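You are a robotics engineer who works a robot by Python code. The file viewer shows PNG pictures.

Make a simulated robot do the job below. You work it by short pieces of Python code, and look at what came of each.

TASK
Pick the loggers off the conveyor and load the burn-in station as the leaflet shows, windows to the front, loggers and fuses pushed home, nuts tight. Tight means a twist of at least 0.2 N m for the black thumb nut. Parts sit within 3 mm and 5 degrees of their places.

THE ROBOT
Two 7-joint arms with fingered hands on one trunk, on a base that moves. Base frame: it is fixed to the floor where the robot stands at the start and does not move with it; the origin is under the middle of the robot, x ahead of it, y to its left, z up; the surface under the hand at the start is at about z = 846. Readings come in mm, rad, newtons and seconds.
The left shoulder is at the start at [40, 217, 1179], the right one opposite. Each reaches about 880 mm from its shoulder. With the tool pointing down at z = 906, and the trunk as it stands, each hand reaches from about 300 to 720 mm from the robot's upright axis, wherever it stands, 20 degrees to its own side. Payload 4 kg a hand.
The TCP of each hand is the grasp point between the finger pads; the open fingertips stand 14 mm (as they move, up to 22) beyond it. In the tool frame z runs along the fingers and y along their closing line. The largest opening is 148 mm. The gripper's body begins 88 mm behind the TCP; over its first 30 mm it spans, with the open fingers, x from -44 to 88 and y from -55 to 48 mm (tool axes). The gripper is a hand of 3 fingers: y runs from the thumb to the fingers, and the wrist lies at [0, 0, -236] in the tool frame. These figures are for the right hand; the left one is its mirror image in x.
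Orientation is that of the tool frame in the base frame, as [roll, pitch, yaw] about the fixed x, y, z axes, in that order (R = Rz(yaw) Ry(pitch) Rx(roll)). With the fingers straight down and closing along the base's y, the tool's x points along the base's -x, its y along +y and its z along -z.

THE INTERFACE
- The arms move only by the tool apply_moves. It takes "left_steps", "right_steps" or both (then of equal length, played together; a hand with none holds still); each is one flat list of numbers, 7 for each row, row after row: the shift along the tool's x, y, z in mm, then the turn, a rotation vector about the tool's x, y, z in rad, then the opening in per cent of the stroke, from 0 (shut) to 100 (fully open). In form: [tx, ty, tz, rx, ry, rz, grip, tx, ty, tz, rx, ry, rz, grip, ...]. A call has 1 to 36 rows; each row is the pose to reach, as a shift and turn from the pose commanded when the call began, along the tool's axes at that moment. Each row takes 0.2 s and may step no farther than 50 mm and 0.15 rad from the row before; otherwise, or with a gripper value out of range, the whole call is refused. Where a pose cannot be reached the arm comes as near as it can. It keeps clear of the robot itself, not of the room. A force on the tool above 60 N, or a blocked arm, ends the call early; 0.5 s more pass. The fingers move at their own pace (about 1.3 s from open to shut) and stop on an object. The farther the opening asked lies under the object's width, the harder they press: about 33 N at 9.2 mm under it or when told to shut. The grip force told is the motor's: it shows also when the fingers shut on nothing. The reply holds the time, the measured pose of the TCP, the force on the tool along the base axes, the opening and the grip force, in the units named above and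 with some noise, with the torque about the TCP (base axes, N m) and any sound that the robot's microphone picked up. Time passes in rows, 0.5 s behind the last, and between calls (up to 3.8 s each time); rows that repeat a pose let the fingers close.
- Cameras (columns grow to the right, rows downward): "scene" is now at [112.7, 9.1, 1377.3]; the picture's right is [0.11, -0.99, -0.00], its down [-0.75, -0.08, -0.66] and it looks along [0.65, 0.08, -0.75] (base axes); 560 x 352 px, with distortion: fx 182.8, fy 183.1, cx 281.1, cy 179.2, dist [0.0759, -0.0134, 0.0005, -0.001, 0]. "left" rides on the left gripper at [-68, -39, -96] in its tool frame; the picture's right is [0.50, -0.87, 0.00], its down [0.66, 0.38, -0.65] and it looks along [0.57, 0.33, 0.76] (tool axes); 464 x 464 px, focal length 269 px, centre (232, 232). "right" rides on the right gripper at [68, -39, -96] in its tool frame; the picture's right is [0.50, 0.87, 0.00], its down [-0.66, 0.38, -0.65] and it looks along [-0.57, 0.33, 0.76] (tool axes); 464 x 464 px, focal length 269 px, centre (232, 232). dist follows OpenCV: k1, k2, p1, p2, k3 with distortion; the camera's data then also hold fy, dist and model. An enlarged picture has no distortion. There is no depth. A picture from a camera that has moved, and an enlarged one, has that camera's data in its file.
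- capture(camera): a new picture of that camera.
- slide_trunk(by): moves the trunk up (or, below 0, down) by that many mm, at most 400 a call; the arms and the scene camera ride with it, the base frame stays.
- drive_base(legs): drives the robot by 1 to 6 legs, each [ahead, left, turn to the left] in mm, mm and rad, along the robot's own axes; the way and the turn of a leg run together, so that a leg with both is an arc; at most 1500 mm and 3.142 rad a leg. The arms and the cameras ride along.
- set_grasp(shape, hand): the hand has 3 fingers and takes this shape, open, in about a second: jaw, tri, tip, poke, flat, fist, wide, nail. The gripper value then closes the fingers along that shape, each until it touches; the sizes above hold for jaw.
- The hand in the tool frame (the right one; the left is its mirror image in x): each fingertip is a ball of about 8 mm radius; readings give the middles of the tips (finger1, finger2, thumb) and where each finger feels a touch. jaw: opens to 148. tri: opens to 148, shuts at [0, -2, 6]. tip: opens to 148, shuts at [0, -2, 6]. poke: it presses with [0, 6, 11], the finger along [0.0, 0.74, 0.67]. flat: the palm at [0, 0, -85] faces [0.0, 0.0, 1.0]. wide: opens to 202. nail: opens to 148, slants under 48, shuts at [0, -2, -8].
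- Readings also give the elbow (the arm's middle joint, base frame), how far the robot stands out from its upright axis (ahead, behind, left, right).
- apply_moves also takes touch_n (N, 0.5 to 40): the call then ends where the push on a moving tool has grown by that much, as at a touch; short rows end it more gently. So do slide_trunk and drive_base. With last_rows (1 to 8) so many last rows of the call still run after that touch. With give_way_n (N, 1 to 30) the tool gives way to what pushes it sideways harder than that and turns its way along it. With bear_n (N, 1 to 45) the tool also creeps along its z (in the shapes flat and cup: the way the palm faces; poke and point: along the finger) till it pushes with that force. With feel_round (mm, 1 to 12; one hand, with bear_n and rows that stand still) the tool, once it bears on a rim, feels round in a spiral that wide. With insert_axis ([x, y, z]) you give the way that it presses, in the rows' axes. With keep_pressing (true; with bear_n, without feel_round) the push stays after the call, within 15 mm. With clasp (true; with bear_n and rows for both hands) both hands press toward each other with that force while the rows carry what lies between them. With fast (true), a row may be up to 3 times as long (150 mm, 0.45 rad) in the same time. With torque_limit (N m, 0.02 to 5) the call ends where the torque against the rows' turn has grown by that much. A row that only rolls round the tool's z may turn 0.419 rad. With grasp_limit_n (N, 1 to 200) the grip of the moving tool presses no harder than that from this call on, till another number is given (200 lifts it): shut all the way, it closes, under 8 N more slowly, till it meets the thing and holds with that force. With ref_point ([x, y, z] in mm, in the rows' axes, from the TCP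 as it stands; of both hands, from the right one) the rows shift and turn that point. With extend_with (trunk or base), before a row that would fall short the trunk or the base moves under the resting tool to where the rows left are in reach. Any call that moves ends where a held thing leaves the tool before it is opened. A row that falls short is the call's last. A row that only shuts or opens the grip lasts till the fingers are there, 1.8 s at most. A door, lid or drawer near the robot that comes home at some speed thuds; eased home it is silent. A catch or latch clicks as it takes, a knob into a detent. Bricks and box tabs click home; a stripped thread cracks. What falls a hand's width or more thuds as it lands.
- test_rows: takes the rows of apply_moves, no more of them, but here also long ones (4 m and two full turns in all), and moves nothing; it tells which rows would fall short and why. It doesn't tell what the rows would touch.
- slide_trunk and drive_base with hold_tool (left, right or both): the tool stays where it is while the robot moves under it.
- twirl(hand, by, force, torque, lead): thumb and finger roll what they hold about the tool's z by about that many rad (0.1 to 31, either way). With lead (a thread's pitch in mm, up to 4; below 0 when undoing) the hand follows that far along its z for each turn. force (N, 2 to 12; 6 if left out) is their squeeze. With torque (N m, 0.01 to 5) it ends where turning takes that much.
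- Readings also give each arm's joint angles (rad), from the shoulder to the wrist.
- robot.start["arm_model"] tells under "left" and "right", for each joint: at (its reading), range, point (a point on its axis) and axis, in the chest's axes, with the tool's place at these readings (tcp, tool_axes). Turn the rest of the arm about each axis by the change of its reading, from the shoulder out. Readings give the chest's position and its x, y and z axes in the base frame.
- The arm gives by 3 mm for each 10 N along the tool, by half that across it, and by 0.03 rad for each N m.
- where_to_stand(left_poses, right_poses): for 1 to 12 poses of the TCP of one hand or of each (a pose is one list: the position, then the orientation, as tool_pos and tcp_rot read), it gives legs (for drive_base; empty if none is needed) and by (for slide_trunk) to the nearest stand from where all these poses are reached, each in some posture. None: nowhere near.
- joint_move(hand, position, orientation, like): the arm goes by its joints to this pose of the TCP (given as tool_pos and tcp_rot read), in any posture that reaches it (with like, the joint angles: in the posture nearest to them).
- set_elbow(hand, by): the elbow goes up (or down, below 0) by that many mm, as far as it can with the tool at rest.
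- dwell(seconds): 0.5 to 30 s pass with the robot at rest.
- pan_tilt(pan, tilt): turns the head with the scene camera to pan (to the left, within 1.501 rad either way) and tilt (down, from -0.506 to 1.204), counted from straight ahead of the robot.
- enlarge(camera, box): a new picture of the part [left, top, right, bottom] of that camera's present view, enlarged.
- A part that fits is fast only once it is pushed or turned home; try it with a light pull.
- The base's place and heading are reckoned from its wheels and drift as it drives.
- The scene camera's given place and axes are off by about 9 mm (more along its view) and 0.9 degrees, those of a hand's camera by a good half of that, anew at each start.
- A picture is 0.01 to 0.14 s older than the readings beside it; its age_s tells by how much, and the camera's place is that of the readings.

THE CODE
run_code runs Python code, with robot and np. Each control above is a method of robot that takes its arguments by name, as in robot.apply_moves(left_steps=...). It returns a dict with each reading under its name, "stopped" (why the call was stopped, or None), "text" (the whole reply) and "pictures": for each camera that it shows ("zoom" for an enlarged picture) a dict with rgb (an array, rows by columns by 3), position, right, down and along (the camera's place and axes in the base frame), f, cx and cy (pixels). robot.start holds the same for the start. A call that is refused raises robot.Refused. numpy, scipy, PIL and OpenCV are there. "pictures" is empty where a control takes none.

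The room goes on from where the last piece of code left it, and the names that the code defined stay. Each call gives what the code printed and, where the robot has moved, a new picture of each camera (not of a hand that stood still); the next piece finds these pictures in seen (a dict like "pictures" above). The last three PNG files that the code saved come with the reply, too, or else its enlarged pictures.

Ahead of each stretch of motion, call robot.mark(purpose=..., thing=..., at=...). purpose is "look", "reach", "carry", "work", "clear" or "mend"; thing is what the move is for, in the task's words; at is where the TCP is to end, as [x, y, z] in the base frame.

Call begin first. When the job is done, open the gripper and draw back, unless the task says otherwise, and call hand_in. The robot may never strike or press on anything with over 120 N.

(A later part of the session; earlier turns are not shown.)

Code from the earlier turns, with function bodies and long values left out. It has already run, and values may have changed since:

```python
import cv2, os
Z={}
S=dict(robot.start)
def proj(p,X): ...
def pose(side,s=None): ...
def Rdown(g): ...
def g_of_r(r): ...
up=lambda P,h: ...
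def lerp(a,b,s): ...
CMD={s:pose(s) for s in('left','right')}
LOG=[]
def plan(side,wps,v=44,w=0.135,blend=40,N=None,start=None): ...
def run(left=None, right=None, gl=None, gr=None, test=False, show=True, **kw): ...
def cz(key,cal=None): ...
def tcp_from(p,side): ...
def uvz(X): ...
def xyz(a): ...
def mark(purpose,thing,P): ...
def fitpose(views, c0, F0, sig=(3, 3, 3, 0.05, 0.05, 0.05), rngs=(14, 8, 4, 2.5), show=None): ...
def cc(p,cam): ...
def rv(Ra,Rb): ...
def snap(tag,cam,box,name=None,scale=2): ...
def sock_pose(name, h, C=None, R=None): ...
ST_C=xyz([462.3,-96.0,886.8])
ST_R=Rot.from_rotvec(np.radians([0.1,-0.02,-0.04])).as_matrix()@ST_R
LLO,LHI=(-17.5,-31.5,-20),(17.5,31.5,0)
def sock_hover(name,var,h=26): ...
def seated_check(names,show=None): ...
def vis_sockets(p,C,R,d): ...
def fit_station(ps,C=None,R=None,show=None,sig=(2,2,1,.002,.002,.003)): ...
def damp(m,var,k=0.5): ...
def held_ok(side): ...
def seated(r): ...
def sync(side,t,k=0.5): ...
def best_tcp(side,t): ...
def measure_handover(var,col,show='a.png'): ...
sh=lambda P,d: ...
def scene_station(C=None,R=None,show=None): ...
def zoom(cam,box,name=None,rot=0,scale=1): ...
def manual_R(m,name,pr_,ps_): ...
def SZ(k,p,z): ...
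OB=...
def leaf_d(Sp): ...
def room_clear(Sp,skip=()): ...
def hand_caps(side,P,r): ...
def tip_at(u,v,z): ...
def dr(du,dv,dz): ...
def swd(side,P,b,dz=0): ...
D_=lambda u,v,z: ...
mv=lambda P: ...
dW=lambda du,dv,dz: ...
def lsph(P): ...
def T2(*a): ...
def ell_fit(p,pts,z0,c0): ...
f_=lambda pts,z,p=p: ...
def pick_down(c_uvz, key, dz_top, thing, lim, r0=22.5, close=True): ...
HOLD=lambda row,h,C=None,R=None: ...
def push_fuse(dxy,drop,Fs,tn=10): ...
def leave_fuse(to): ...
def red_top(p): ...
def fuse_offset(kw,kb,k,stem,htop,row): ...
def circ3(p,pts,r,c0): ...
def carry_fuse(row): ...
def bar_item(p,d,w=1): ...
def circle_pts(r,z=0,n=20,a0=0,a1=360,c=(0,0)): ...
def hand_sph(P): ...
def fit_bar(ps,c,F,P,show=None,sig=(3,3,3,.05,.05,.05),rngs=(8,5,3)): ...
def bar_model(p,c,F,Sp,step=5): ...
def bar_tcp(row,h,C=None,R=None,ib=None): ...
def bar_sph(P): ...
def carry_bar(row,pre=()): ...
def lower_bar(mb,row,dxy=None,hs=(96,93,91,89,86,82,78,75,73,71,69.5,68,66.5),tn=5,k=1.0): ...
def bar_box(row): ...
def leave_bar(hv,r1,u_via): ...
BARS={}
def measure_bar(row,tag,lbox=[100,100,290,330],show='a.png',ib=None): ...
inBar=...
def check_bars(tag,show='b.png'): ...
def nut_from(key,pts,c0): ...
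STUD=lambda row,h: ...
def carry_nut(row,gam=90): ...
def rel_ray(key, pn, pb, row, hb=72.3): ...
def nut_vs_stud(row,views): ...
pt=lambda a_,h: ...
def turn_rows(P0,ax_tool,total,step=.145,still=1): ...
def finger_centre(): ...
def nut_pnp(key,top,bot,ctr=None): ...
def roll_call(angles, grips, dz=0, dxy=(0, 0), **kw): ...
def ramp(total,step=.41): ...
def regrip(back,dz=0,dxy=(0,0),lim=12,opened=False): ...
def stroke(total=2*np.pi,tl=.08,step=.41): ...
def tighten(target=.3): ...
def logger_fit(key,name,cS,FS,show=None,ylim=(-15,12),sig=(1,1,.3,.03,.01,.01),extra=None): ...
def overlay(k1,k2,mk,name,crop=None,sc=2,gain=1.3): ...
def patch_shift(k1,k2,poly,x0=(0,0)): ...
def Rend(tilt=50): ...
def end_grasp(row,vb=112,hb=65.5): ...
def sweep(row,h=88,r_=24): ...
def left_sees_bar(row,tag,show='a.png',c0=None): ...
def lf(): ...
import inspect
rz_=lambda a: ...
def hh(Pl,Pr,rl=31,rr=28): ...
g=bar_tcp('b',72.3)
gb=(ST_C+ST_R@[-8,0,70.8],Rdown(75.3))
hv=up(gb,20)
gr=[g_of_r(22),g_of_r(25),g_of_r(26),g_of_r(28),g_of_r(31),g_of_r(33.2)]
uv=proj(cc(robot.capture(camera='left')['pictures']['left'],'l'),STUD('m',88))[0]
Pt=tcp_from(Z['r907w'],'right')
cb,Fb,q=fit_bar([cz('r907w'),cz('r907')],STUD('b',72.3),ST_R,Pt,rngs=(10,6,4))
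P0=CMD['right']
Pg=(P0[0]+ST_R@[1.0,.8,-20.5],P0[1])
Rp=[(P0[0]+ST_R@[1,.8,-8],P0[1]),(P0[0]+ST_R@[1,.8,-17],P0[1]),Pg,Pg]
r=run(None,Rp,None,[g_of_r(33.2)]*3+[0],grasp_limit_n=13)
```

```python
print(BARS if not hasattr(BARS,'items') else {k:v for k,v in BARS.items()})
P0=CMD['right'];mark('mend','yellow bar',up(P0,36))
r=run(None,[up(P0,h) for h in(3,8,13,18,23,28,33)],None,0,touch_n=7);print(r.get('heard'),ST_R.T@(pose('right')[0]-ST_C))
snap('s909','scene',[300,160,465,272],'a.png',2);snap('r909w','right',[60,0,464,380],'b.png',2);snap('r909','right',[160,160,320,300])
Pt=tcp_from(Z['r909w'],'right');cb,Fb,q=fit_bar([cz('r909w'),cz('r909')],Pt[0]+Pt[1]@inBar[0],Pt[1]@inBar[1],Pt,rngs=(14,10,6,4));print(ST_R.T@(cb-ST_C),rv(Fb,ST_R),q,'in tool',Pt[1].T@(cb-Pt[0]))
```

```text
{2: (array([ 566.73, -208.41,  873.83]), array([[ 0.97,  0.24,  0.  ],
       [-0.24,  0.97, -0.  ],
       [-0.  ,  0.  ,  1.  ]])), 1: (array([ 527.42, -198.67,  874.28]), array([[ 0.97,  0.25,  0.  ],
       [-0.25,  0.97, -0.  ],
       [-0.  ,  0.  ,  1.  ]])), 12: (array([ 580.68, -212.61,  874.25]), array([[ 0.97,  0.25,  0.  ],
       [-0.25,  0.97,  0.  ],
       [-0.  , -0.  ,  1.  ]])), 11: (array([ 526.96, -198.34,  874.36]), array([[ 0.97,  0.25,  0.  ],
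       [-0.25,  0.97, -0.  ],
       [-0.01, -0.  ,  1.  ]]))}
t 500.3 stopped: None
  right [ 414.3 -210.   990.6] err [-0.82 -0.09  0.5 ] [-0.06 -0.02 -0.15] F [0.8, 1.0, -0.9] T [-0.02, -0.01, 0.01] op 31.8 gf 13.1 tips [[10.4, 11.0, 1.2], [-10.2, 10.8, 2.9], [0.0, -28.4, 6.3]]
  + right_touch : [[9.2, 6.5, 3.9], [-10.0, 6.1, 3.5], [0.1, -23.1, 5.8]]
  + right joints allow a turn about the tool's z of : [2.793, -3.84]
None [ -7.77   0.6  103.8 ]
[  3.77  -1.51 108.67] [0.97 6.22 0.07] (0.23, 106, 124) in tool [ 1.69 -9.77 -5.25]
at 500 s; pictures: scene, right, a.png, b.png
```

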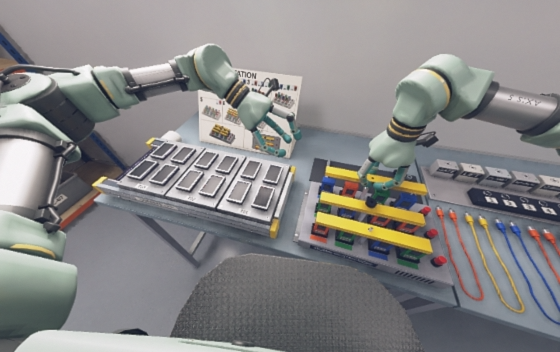

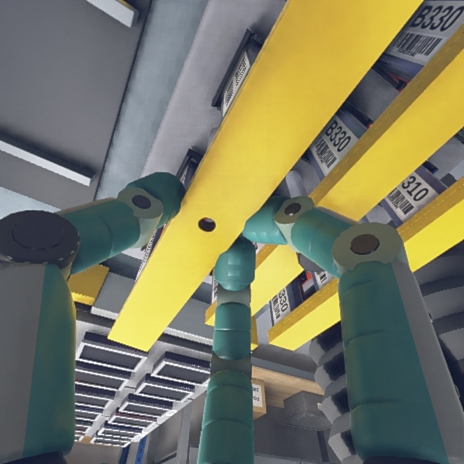

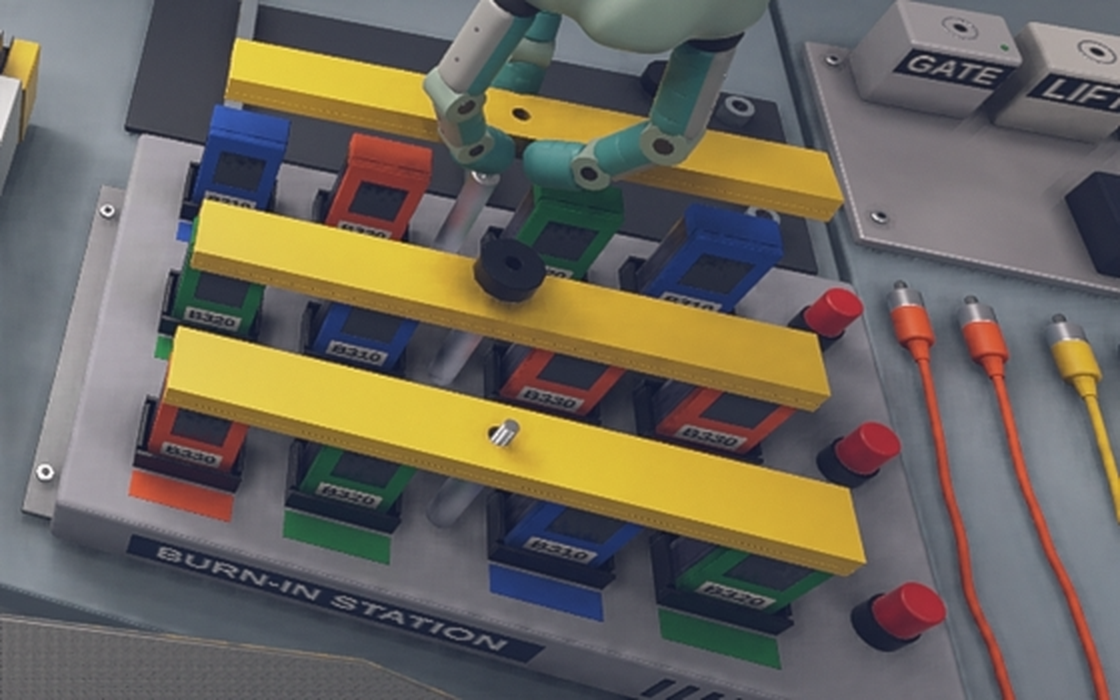

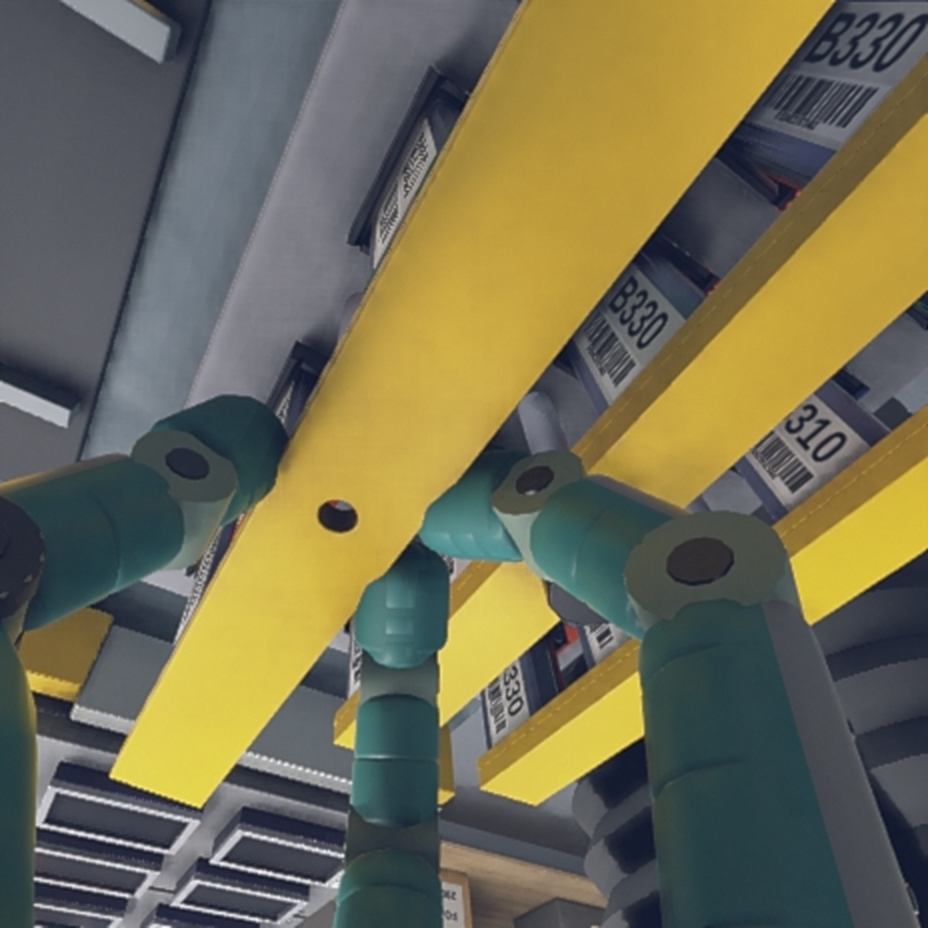

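```python
ib=(Pt[1].T@(cb-Pt[0]),Pt[1].T@Fb);P0=CMD['right']
cT=BARS[11][0]+ST_R@[4,0,0];Rt=ST_R@ib[1].T;PT=(cT-Rt@ib[0],Rt);print(uvz(cT),uvz(PT[0]),rv(Rt,Rdown(75.3)))
hv=up(PT,7)
Rp=plan('right',[(P0[0]+ST_R@[50,12,4],lerp(P0,hv,.4)[1]),(hv[0]+ST_R@[-4,0,50],Rt),hv],blend=[25,25],v=34)
cl=[room_clear(np.r_[bar_sph(P),hand_caps('right',P,25)],('barb','table')) for P in Rp];print(len(Rp),cl)
print([hh(CMD['left'],P) for P in Rp[::3]])
rt=run(None,Rp+[PT],None,0,test=True)
if 'every row' in rt['text'] and min(x[1] for x in cl[1:])>5:
    mark('mend','yellow bar',PT);r=run(None,Rp,None,0)
    z0=pose('right')[0]
    if not r['stopped']:
        r=run(None,[up(hv,-h) for h in(3,5,7,9,11,13)],None,0,touch_n=3);print(pose('right')[0]-z0,r.get('heard'))
snap('s910','scene',[300,140,465,252],'a.png',2);snap('r910w','right',[60,0,464,380],'b.png',2);snap('r910','right',[160,160,320,300])
Pt=tcp_from(Z['r910w'],'right');cb,Fb,q=fit_bar([cz('r910w'),cz('r910')],Pt[0]+Pt[1]@ib[0],Pt[1]@ib[1],Pt,rngs=(14,10,6,4));print(uvz(cb),rv(Fb,ST_R),q,'in tool',Pt[1].T@(cb-Pt[0]))
```

```text
[564.33 -55.18 874.36] [555.2  -53.42 868.08] [-1.02 -6.29 -0.28]
8 [('loggers', 13), ('loggers', 17), ('loggers', 28), ('loggers', 34), ('loggers', 37), ('deck', 31), ('deck', 25), ('deck', 23)]
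[np.float64(155.0), np.float64(141.0), np.float64(135.0)]
every row is in reach
t 502.4 stopped: None
  right [ 524.1 -196.4  876. ] err [ 1.64 -1.1   0.92] [0.35 0.21 0.1 ] F [0.4, 0.3, -1.0] T [0.04, 0.01, 0.0] op 31.5 gf 13.0 tips [[8.7, 11.9, 1.6], [-9.6, 10.6, 2.3], [0.0, -28.4, 6.3]]
  + right_touch : [[8.6, 6.4, 3.0], [-9.9, 5.9, 4.2], [0.2, -22.0, 6.1]]
  + right joints allow a turn about the tool's z of : [2.618, -3.84]
t 504.0 stopped: stopped in row 6 (right hand): the force on the tool changed by as much as was asked; the commanded pose now lies on the row's line, as far along as the tool got
  right [ 523.  -194.8  868. ] err [0.54 0.5  5.92] [0.35 0.21 0.1 ] F [-0.6, -0.3, 0.1] T [-0.02, 0.04, 0.0] op 31.8 gf 13.5 tips [[8.7, 11.9, 1.6], [-9.1, 10.9, 1.9], [0.0, -28.4, 6.3]]
  + right_touch : [[9.0, 5.7, 1.4], [-8.3, 6.4, 2.6], [-0.3, -22.8, 6.7]]
  + right joints allow a turn about the tool's z of : [2.618, -3.84]
  + stopped in row 6 (right hand) : the force on the tool changed by as much as was asked; the commanded pose now lies on the row's line, as far along as the tool got
[-1.1  1.6 -8. ] None
[564.61 -53.18 874.49] [-0.12  0.89 -0.17] (0.16, 113, 127) in tool [ 0.76 -9.62 -4.96]
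at 504 s; pictures: scene, right, a.png, b.png
```

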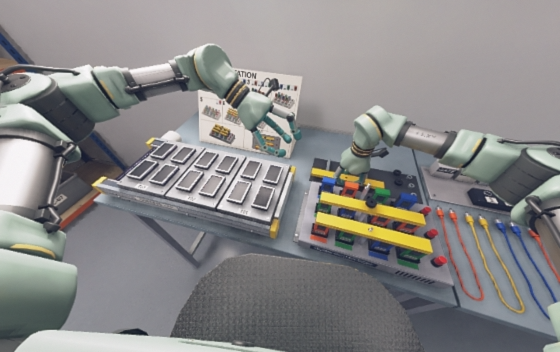

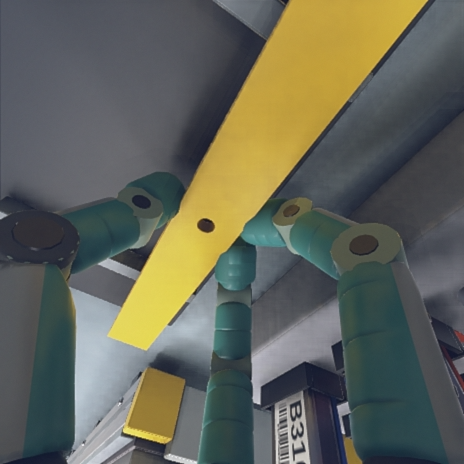

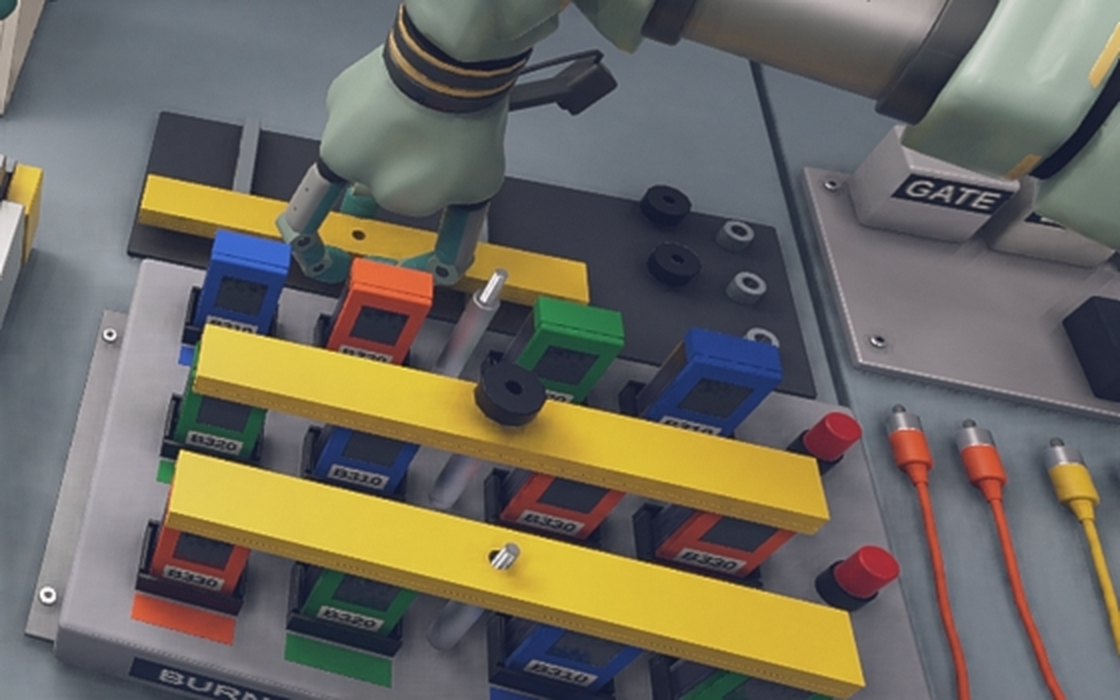

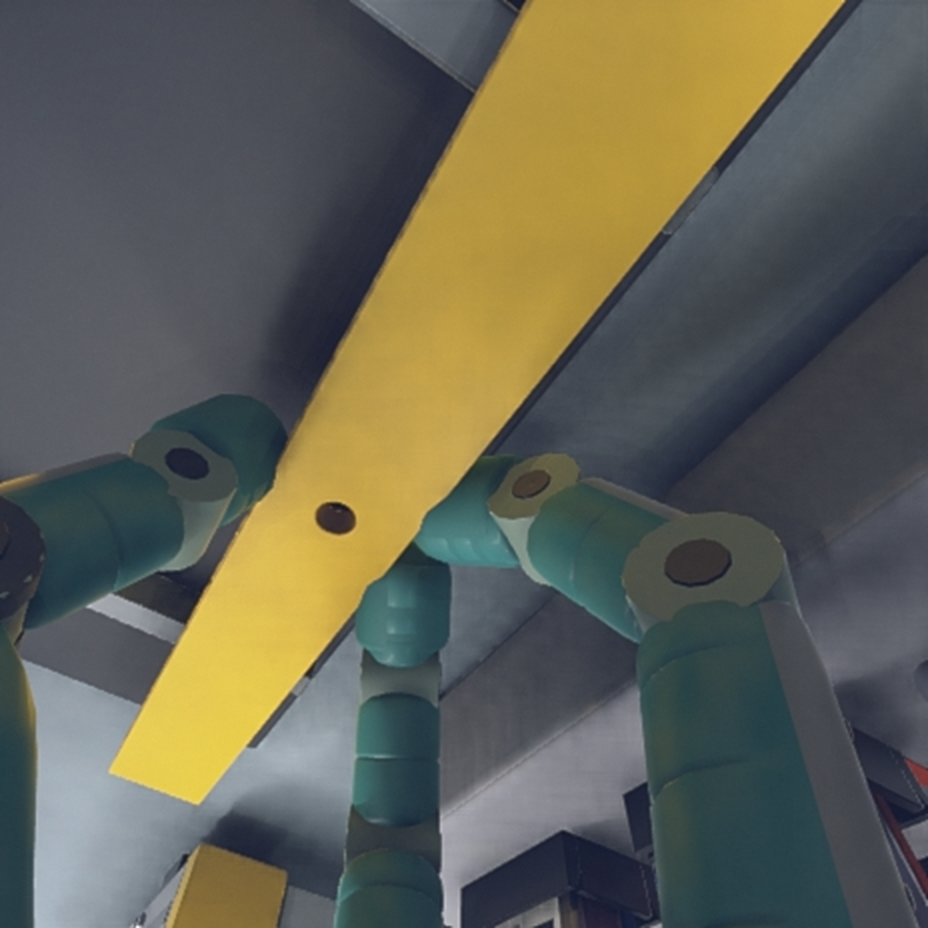

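```python
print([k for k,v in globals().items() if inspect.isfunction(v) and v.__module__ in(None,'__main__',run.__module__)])
seated_check(['b0','b1','b2','b3'],'a.png')
print(LLO,LHI)
```

```text
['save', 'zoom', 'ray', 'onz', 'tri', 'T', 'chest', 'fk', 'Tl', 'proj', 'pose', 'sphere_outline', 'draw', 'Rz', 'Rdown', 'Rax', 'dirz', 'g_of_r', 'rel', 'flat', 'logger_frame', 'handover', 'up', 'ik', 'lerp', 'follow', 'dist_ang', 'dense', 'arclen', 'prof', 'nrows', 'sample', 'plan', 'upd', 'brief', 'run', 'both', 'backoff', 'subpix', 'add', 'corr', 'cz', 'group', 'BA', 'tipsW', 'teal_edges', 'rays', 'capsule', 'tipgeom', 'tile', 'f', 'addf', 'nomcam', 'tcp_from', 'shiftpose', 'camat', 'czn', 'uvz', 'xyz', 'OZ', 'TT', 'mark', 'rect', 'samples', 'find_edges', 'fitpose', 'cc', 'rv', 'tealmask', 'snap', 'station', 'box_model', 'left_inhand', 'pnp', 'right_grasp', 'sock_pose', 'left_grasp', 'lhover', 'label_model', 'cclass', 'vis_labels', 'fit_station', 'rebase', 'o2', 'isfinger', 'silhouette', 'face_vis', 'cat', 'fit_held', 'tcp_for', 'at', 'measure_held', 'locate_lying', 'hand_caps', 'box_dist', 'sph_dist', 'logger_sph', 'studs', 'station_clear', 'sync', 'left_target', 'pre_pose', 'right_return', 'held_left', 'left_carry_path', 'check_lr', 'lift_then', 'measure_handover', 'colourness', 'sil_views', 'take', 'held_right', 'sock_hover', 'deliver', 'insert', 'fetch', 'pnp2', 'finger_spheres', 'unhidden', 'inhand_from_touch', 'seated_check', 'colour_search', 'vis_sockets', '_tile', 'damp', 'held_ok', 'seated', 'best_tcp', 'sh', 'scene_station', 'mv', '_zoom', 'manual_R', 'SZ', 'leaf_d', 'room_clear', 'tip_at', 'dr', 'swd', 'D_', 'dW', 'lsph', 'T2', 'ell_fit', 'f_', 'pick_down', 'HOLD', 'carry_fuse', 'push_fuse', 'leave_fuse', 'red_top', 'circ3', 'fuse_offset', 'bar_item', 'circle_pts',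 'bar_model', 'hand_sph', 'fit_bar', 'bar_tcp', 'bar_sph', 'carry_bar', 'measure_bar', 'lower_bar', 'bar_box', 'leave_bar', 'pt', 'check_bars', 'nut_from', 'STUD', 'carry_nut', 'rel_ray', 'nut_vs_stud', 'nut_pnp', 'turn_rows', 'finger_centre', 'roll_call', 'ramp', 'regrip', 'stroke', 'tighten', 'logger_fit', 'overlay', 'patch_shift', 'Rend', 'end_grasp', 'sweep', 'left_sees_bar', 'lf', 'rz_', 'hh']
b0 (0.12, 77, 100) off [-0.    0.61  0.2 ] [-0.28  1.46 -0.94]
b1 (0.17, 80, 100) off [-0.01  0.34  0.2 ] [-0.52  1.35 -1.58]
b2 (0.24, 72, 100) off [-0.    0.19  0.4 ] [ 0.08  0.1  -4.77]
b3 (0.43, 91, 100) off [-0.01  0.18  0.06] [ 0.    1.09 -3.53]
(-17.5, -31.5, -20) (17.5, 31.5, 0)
at 504 s; pictures: a.png
```

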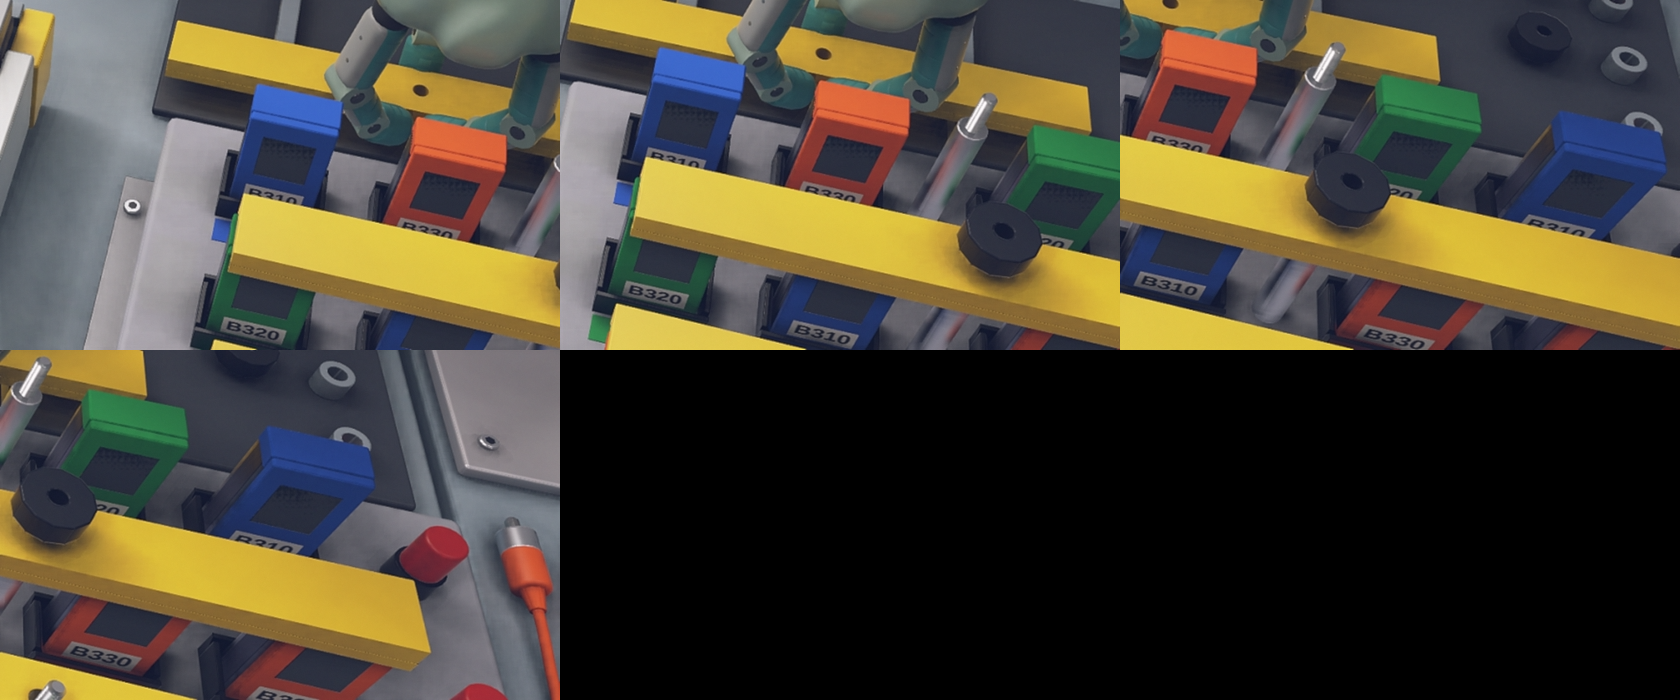

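```python
OB_barb=OB.pop('barb')
P0=(pose('right')[0],CMD['right'][1]);CMD['right']=P0
hv=sock_hover('b0','L',1.2+21)
u0=uvz(P0[0]);uh=uvz(hv[0])
Rp=[P0,P0,up(P0,6)]+plan('right',[up(P0,45),(xyz([535,u0[1]+30,uh[2]+12]),lerp(P0,hv,.7)[1]),(xyz([uh[0]+4,uh[1]-3,uh[2]+12]),hv[1]),hv],start=up(P0,6),blend=[20,40,10],v=36)
rs=[27,32,33,33,31,29,27]+[26]*20
print(len(Rp),[room_clear(hand_caps('right',P,r_)) for P,r_ in zip(Rp,rs)],[hh(CMD['left'],P) for P in Rp[-3:]])
rt=run(None,Rp+[up(hv,-30)],None,20,test=True)
if 'every row' in rt['text']:
    mark('mend','logger',hv);r=run(None,Rp,None,[g_of_r(x) for x in rs[:len(Rp)]]);print(r.get('heard'))
def hover_err(name,var,tag,show=None):
    snap('r'+tag,'right',[0,0,464,330],show,2)
    cs,Fs,q=fit_station([cz('r'+tag)]);t,R=tcp_from(Z['r'+tag],'right')
    g=sock_hover(name,var,1.2);gs=ST_R.T@(g[0]-ST_C);e=gs-Fs.T@(t-cs)
    print('station',ST_R.T@(cs-ST_C),rv(Fs,ST_R),q,'to go by picture',e,'by reading',gs-ST_R.T@(pose('right')[0]-ST_C));return e
e=hover_err('b0','L','911','b.png')
```

```text
11 [('table', 6), ('table', 6), ('table', 12), ('table', 24), ('deck', 33), ('loggers', 37), ('loggers', 36), ('loggers', 25), ('loggers', 17), ('loggers', 15), ('loggers', 10)] [np.float64(62.0), np.float64(51.0), np.float64(48.0)]
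every row is in reach
t 507.8 stopped: None
  right [ 450.5 -103.6  969.7] err [ 0.1  -0.26 -0.3 ] [-0.29 -0.09 -0.02] F [0.0, 0.9, -0.6] T [-0.01, -0.01, -0.02] op 35.1 gf 0.2 tips [[22.5, 14.1, 6.2], [-21.6, 12.4, 6.3], [0.4, -24.9, 5.7]]
  + right joints allow a turn about the tool's z of : [2.094, -4.363]
None
station [ 1.68  2.67 -0.52] [0.03 0.04 0.08] (0.1, 58, 58) to go by picture [  2.64   0.89 -20.76] by reading [ -0.17   0.22 -20.7 ]
at 508 s; pictures: scene, right, b.png
```

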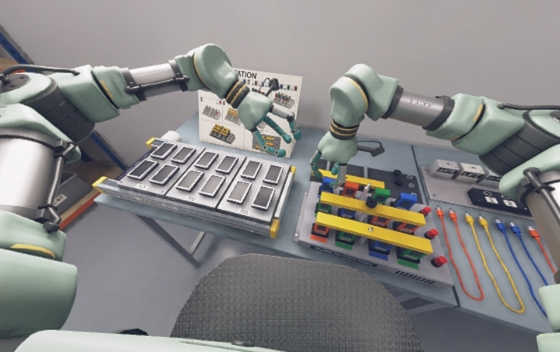

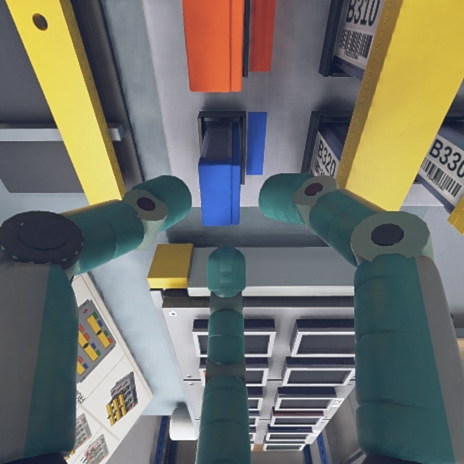

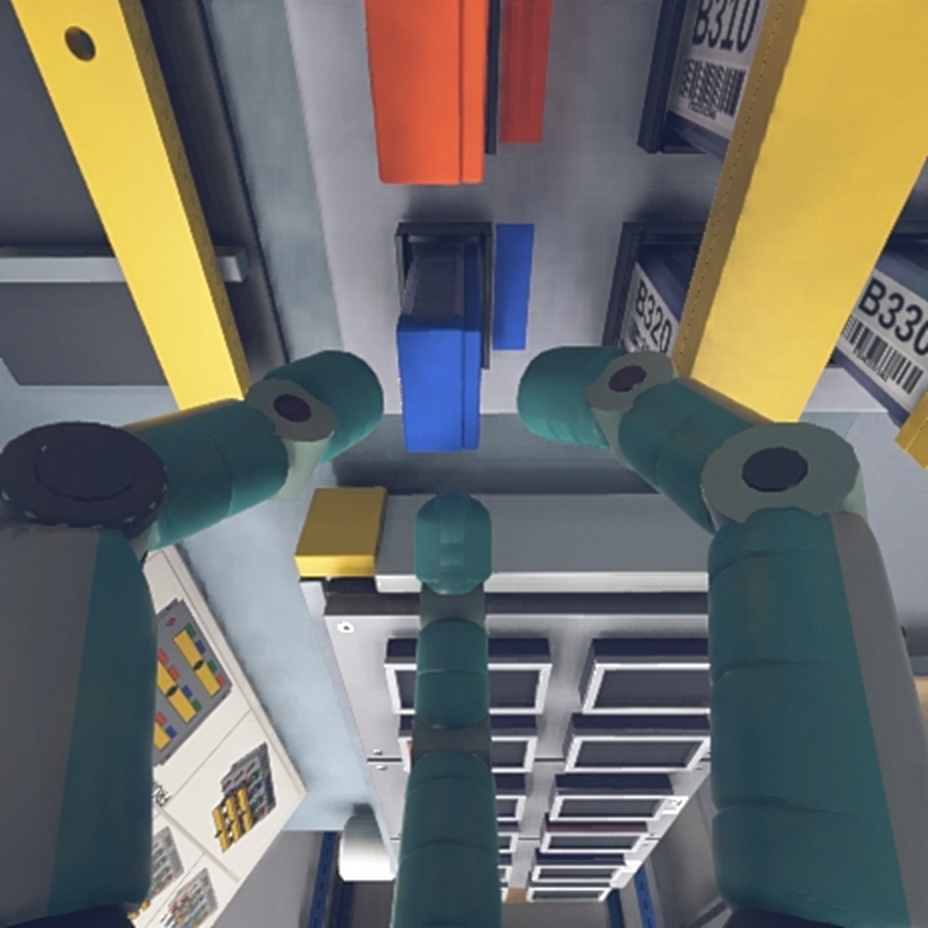

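```python
def grip_logger(e,thing='logger',r0=26):
    P0=CMD['right'];Pg=(P0[0]+ST_R@e,P0[1]);mark('mend',thing,Pg)
    Rp=[(P0[0]+ST_R@np.r_[e[:2],e[2]*.35],P0[1]),(P0[0]+ST_R@np.r_[e[:2],e[2]*.8],P0[1]),Pg,Pg]
    r=run(None,Rp,None,[g_of_r(r0)]*3+[0],grasp_limit_n=25);print(r.get('heard'),'force',ST_R.T@np.array(S['right_ft_force']));return r
def reseat(thing='logger',lift=4.5,dxy=(0,0)):
    P0=CMD['right'];P0=(P0[0]+ST_R@np.r_[dxy,0],P0[1]);z0=pose('right')[0][2];mark('mend',thing,P0)
    r=run(None,[up(P0,lift*.5),up(P0,lift)],None,0,show=False);print('lifted',pose('right')[0][2]-z0,r.get('heard'),S['right_ft_force'])
    r=run(None,[up(P0,h) for h in(2.5,.5,-1.5,-3.5,-5.5,-7,-8.5)],None,0,touch_n=10,show=False)
    if r['stopped']: CMD['right']=(pose('right')[0],P0[1])
    print('pressed',pose('right')[0][2]-z0,'heard',r.get('heard'),'force',ST_R.T@np.array(S['right_ft_force']));return r
r=grip_logger(e*[.9,1,1])
if not r['stopped'] and held_ok('right'): r=reseat()
```

```text
t 510.1 stopped: None
  right [ 452.5 -103.1  948.9] err [-0.43 -0.05 -0.34] [-0.29 -0.09 -0.02] F [0.8, 0.8, -0.3] T [0.03, 0.0, -0.02] op 20.5 gf 25.2 tips [[15.2, 9.6, 4.8], [-13.1, 8.0, 4.6], [0.3, -16.0, 5.7]]
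  + right_touch : [[13.6, 5.3, 4.7], [-9.2, 4.8, 5.1], [2.1, -11.5, 5.9]]
  + right joints allow a turn about the tool's z of : [2.094, -4.538]
None force [ 0.57  0.98 -0.3 ]
lifted 4.7000000000000455 None [-0.1, 0.0, -0.8]
t 513.2 stopped: stopped in row 7 (right hand): the force on the tool changed by as much as was asked; the commanded pose now lies on the row's line, as far along as the tool got
  right [ 452.8 -100.   947.4] err [-0.13  3.05  6.66] [-0.29 -0.09 -0.02] F [-0.1, 3.8, 0.5] T [0.0, 0.04, -0.04] op 21.6 gf 25.5 tips [[15.2, 9.6, 4.8], [-13.1, 8.0, 4.6], [0.3, -16.0, 5.7]]
  + right_touch : [[13.4, 4.3, 5.0], [-8.7, 5.1, 5.0], [2.3, -11.8, 4.1]]
  + right joints allow a turn about the tool's z of : [2.094, -4.538]
  + heard : snap
  + stopped in row 7 (right hand) : the force on the tool changed by as much as was asked; the commanded pose now lies on the row's line, as far along as the tool got
pressed -1.5 heard snap force [-1.06  3.65  0.49]
at 513 s; pictures: scene, right
```

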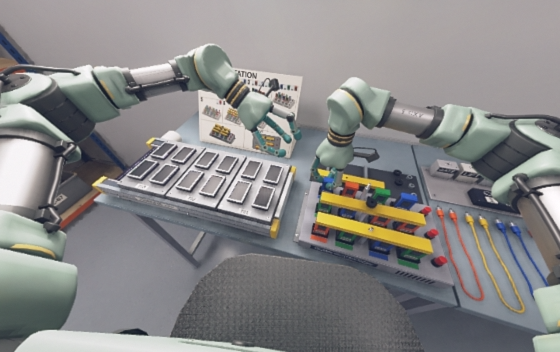

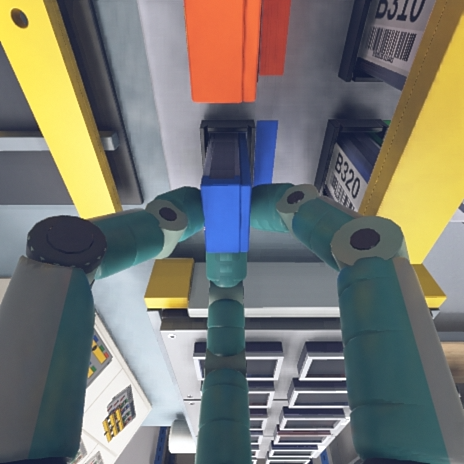

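```python
def next_logger(name,var,bias=(0,0,0),hz=26):
    P0=CMD['right'];hv=sock_hover(name,var,1.2+21);hv=(hv[0]+ST_R@np.array(bias,float),hv[1]);zt=sock_hover(name,var,1.2+hz)[0][2]
    d=(hv[0]-P0[0])[:2];d/=np.linalg.norm(d)
    Rp=[P0,P0,up(P0,5)]+plan('right',[(np.r_[P0[0][:2],zt],P0[1]),(np.r_[hv[0][:2]-d*6,zt],hv[1]),hv],start=up(P0,5),blend=[7,5],v=28)
    rs=[22,25.5]+[26]*30
    cl=[room_clear(hand_caps('right',P,r_)) for P,r_ in zip(Rp,rs)];print(len(Rp),cl)
    rt=run(None,Rp+[up(hv,-30)],None,20,test=True)
    if 'every row' in rt['text'] and min(c_[1] for c_ in cl[3:])>1:
        mark('mend','logger',hv);r=run(None,Rp,None,[g_of_r(x) for x in rs[:len(Rp)]]);print(r.get('heard'));return r
r=next_logger('b1','L',(2,.5,0))
if r: e=hover_err('b1','L','912','b.png')
```

```text
8 [('loggers', -1), ('loggers', 2), ('loggers', 3), ('loggers', 5), ('loggers', 10), ('loggers', 10), ('loggers', 12), ('loggers', 9)]
every row is in reach
t 516.3 stopped: None
  right [ 435.9 -172.7  969. ] err [ 0.23 -5.51 -0.88] [-0.2  -0.17 -0.02] F [0.4, 0.5, -0.1] T [0.0, -0.03, 0.06] op 37.4 gf 0.0 tips [[23.0, 13.0, 5.4], [-22.7, 12.8, 5.3], [-0.2, -25.0, 6.2]]
  + right joints allow a turn about the tool's z of : [2.094, -4.363]
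None
station [0.5  2.23 0.51] [ 0.06 -0.02  0.04] (0.12, 62, 62) to go by picture [ -1.27   4.92 -19.74] by reading [ -3.63   4.77 -20.13]
at 516 s; pictures: scene, right, b.png
```

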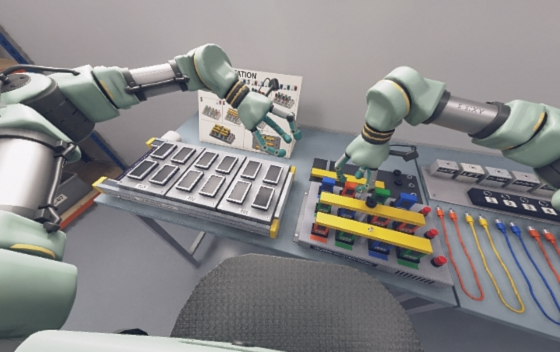

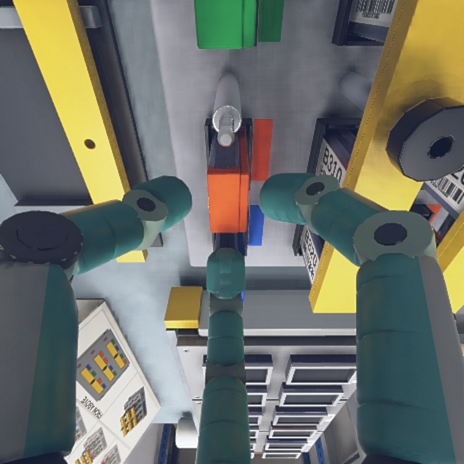

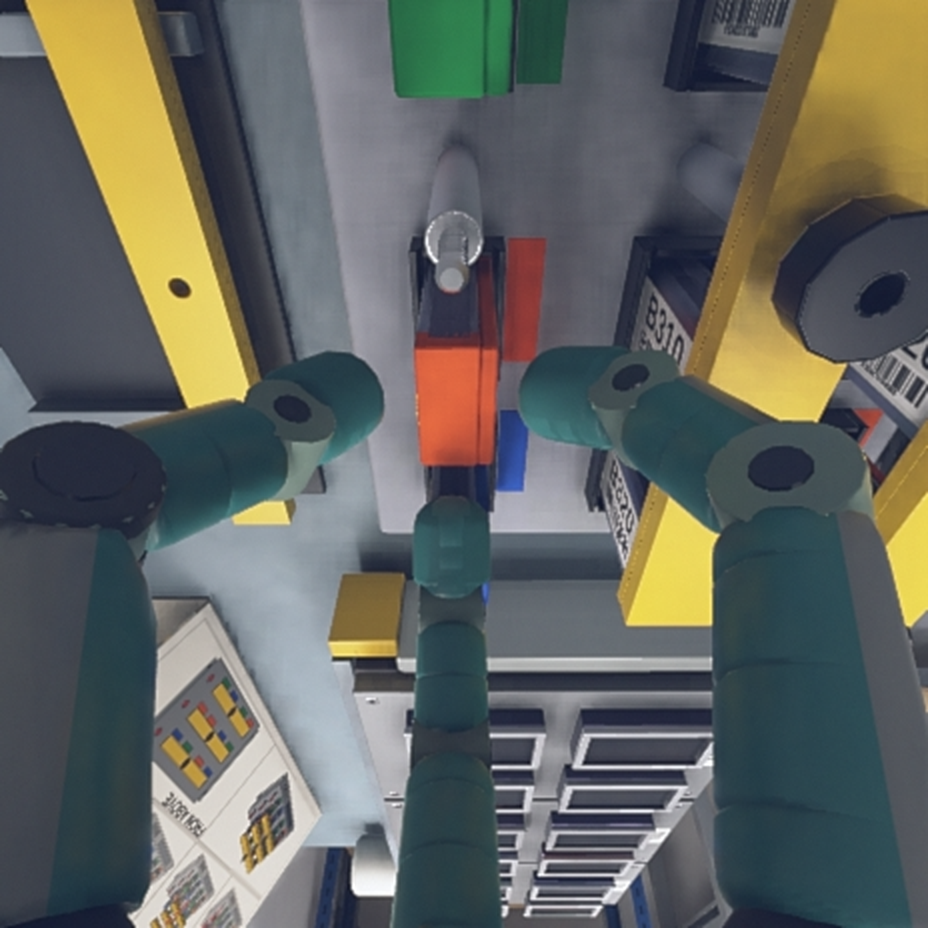

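```python
r=grip_logger(e*[1,.95,1]+[0,0,-.3])
if not r['stopped'] and held_ok('right'): r=reseat()
```

```text
t 518.9 stopped: None
  right [ 436.1 -167.   949.8] err [ 0.46 -4.69 -0.05] [-0.2  -0.17 -0.02] F [0.1, -0.2, -0.4] T [0.01, -0.03, 0.01] op 23.6 gf 24.9 tips [[15.0, 8.7, 3.7], [-13.9, 8.1, 4.5], [-0.5, -16.7, 5.4]]
  + right_touch : [[13.7, 5.1, 4.1], [-9.7, 5.8, 3.9], [2.2, -12.1, 4.9]]
  + right joints allow a turn about the tool's z of : [2.094, -4.363]
None force [ 0.15 -0.17 -0.4 ]
lifted 3.0 None [-0.2, -0.1, -0.3]
t 521.8 stopped: stopped in row 7 (right hand): the force on the tool changed by as much as was asked; the commanded pose now lies on the row's line, as far along as the tool got
  right [ 436.  -164.7  947.2] err [ 0.36 -2.39  5.85] [-0.29 -0.09 -0.02] F [-0.4, 1.4, 1.1] T [-0.02, 0.04, -0.01] op 23.9 gf 24.5 tips [[15.0, 8.7, 3.7], [-13.9, 8.1, 4.5], [-0.3, -15.5, 4.9]]
  + right_touch : [[13.4, 5.2, 4.2], [-9.0, 7.0, 3.4], [2.1, -12.0, 3.9]]
  + right joints allow a turn about the tool's z of : [2.094, -4.363]
  + heard : snap
  + stopped in row 7 (right hand) : the force on the tool changed by as much as was asked; the commanded pose now lies on the row's line, as far along as the tool got
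pressed -2.599999999999909 heard snap force [-0.74  1.25  1.1 ]
at 522 s; pictures: scene, right
```

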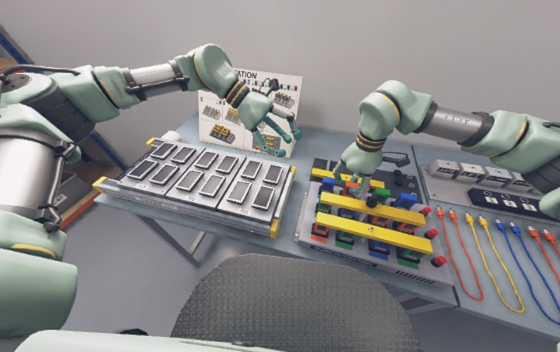

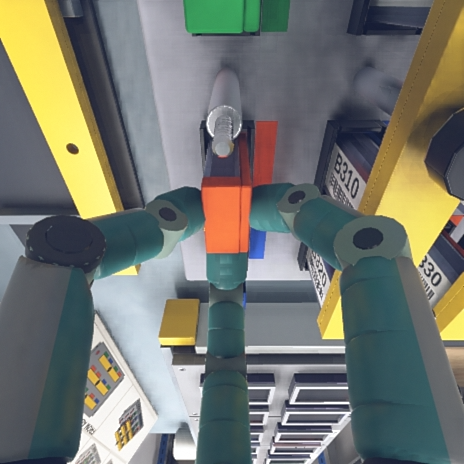

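```python
r=next_logger('b2','R',(1,1,0),hz=44)
if r: e=hover_err('b2','R','913','b.png')
```

```text
15 [('loggers', -1), ('loggers', 1), ('loggers', 2), ('loggers', 4), ('loggers', 19), ('loggers', 28), ('loggers', 19), ('loggers', 15), ('loggers', 18), ('loggers', 20), ('loggers', 16), ('loggers', 20), ('loggers', 27), ('loggers', 14), ('loggers', 9)]
every row is in reach
t 526.9 stopped: None
  right [ 411.3 -257.4  970.2] err [ 0.34 -0.23  0.48] [-0.5  -0.05 -0.26] F [0.2, 0.8, -0.7] T [0.02, -0.01, 0.0] op 36.4 gf 0.2 tips [[23.3, 12.7, 5.5], [-23.4, 13.5, 6.2], [0.0, -26.2, 6.3]]
  + right joints allow a turn about the tool's z of : [3.316, -3.142]
  + heard : pop
pop
station [ 0.54 -0.01  0.62] [-0.04  0.02  0.06] (0.04, 83, 83) to go by picture [  0.59   0.56 -20.29] by reading [ -1.39  -0.86 -21.48]
at 527 s; pictures: scene, right, b.png
```

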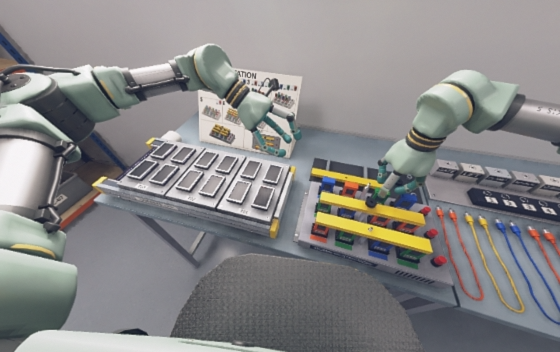

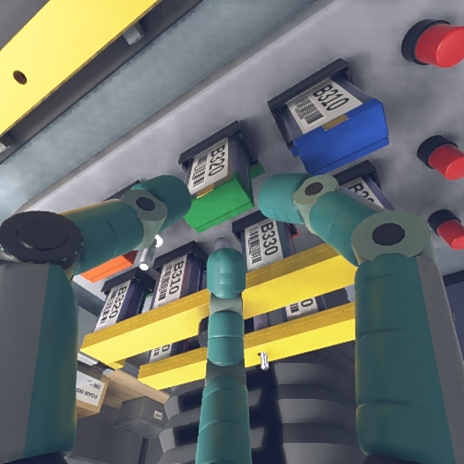

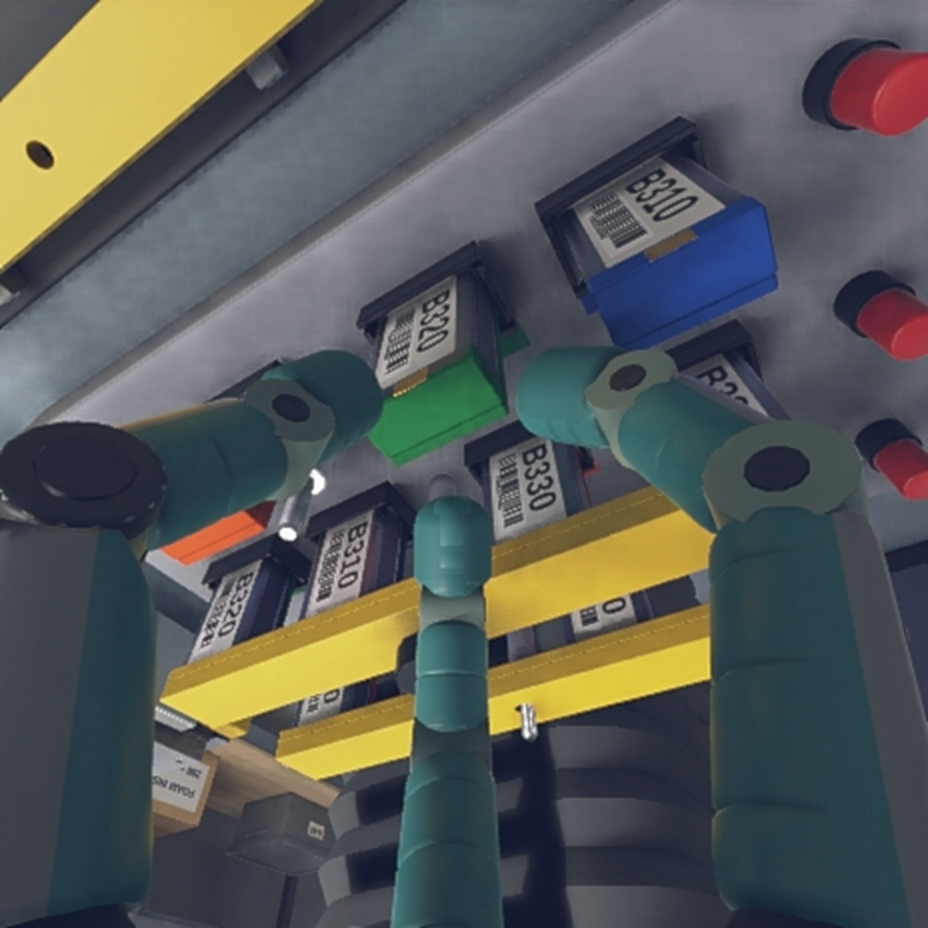

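```python
seated_check(['b0','b1'],'a.png')
p_=cc(robot.capture(camera='left')['pictures']['left'],'l')
uv=proj(p_,np.array([ST_C+ST_R@[0,108,30],ST_C+ST_R@[0,42,30]]));print(uv)
m_=uv.mean(0);snap('l914','left',[int(m_[0])-55,int(m_[1])-55,int(m_[0])+55,int(m_[1])+55],'c.png',2)
print(LOG[-1]['text'][:1500])
```

```text
b0 (0.13, 77, 100) off [-0.    0.47  1.56] [-0.37  1.4  -0.02]
b1 (0.17, 79, 100) off [-0.01  0.17  0.25] [-0.64  1.41 -1.45]
[[214.91 113.62]
 [248.57  79.93]]
time_s: 526.9
left_tool_pos: [486.4, 22.0, 1062.2]
left_tcp_rot: [-2.268, -0.002, 2.879]
left_ft_force: [0.4, 0.1, -0.4]
left_ft_torque: [0.01, -0.01, -0.02]
left_opening: 46.6
left_gripper_force: 0.0
left_shape: jaw
left_fingertips: [[-26.4, 14.9, 5.1], [26.9, 15.7, 4.2], [-0.5, -31.4, 6.3]]
left_joint angles: [1.667, 0.688, -1.59, 1.592, -1.136, 1.239, -1.349]
left_elbow: [355.5, 414.6, 1203.5]
right_tool_pos: [411.3, -257.4, 970.2]
right_tcp_rot: [3.141, -0.007, -1.309]
right_ft_force: [0.2, 0.8, -0.7]
right_ft_torque: [0.02, -0.01, 0.0]
right_opening: 36.4
right_gripper_force: 0.2
right_shape: tip
right_fingertips: [[23.3, 12.7, 5.5], [-23.4, 13.5, 6.2], [0.0, -26.2, 6.3]]
right_joint angles: [1.705, 0.843, -1.648, 1.939, -2.098, 1.901, 0.119]
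right_elbow: [226.7, -470.0, 1209.5]
right joints allow a turn about the tool's z of: [3.316, -3.142]
trunk travel left (down, up): [-346.0, 159.0]
robot x, y, heading: [-27.1, 25.8, -0.103]
stands out: [616.0, 276.0, 493.0, 536.0]
chest position: [-20.7, 26.3, 1175.7]
chest axes: [[0.9948, -0.102, -0.0048], [0.1021, 0.9948, 0.0002], [0.0047, -0.0007, 1.0]]
head pan, tilt: [0.113, 0.846]
heard: pop
at 527 s; pictures: a.png, c.png
```

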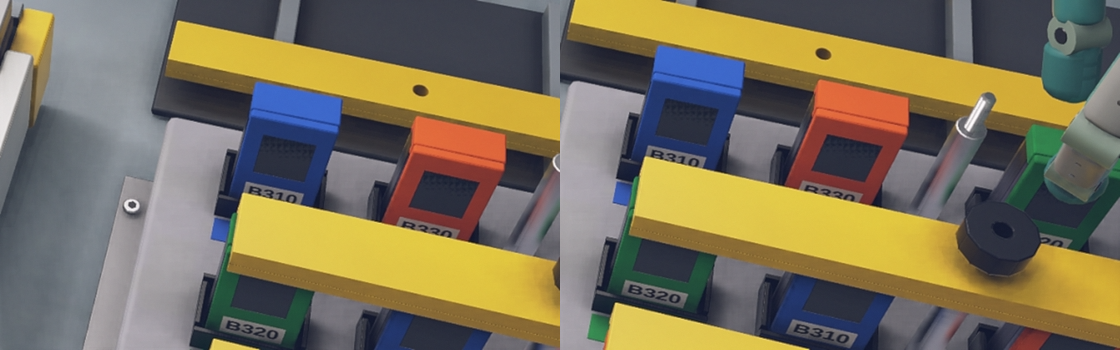

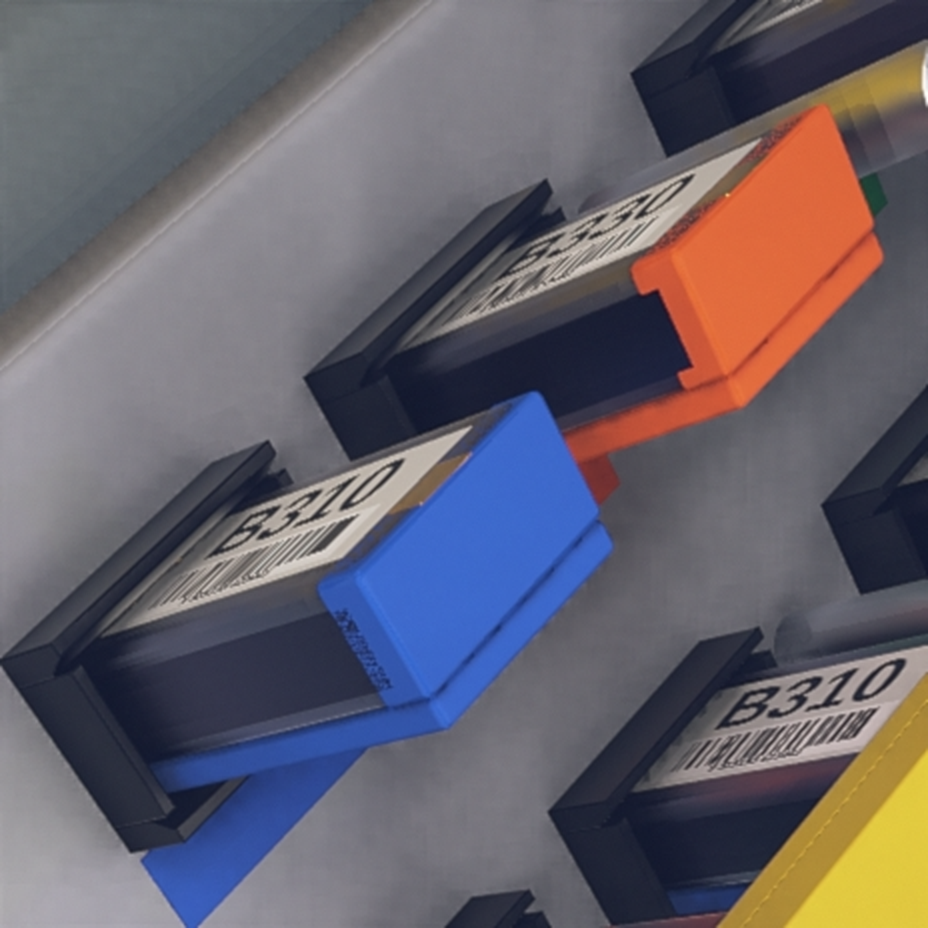

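```python
snap('l915w','left',[170,20,370,220]);pl=cz('l915w');p2=cz('l914')
cL,FL=ST_C+ST_R@[.9,2.5,.6],ST_R
def sock_model(names):
    return None
# nominal top corners drawn in
im=cv2.resize(Z['l914']['rgb'],None,fx=2,fy=2,interpolation=cv2.INTER_CUBIC)
for rg,d_ in(((6,4),2.5),((2.5,2),1.)): cL,FL,q2=fitpose([(p,vis_sockets(p,cL,FL,d_)) for p in(pl,p2)],cL,FL,sig=(1,1,1,.001,.001,.001),rngs=rg,show='b.png')
print(ST_R.T@(cL-ST_C),q2)
for nm in('b0','b1'):
    c,F=sock_pose(nm,1.2,cL,FL)
    for x in(-17.5,17.5):
        for z in(0,-20):
            a=proj(p2,c+F@[x,31.5,z])[0]*2;cv2.circle(im,tuple(((a-.5)*16).astype(int).tolist()),50,(255,0,255),-1,cv2.LINE_AA,4)
from PIL import Image
Image.fromarray(im).save('c.png')
```

```text
[ 1.41  2.36 -0.76] (0.07, 173, 173)
at 527 s; pictures: b.png, c.png
```

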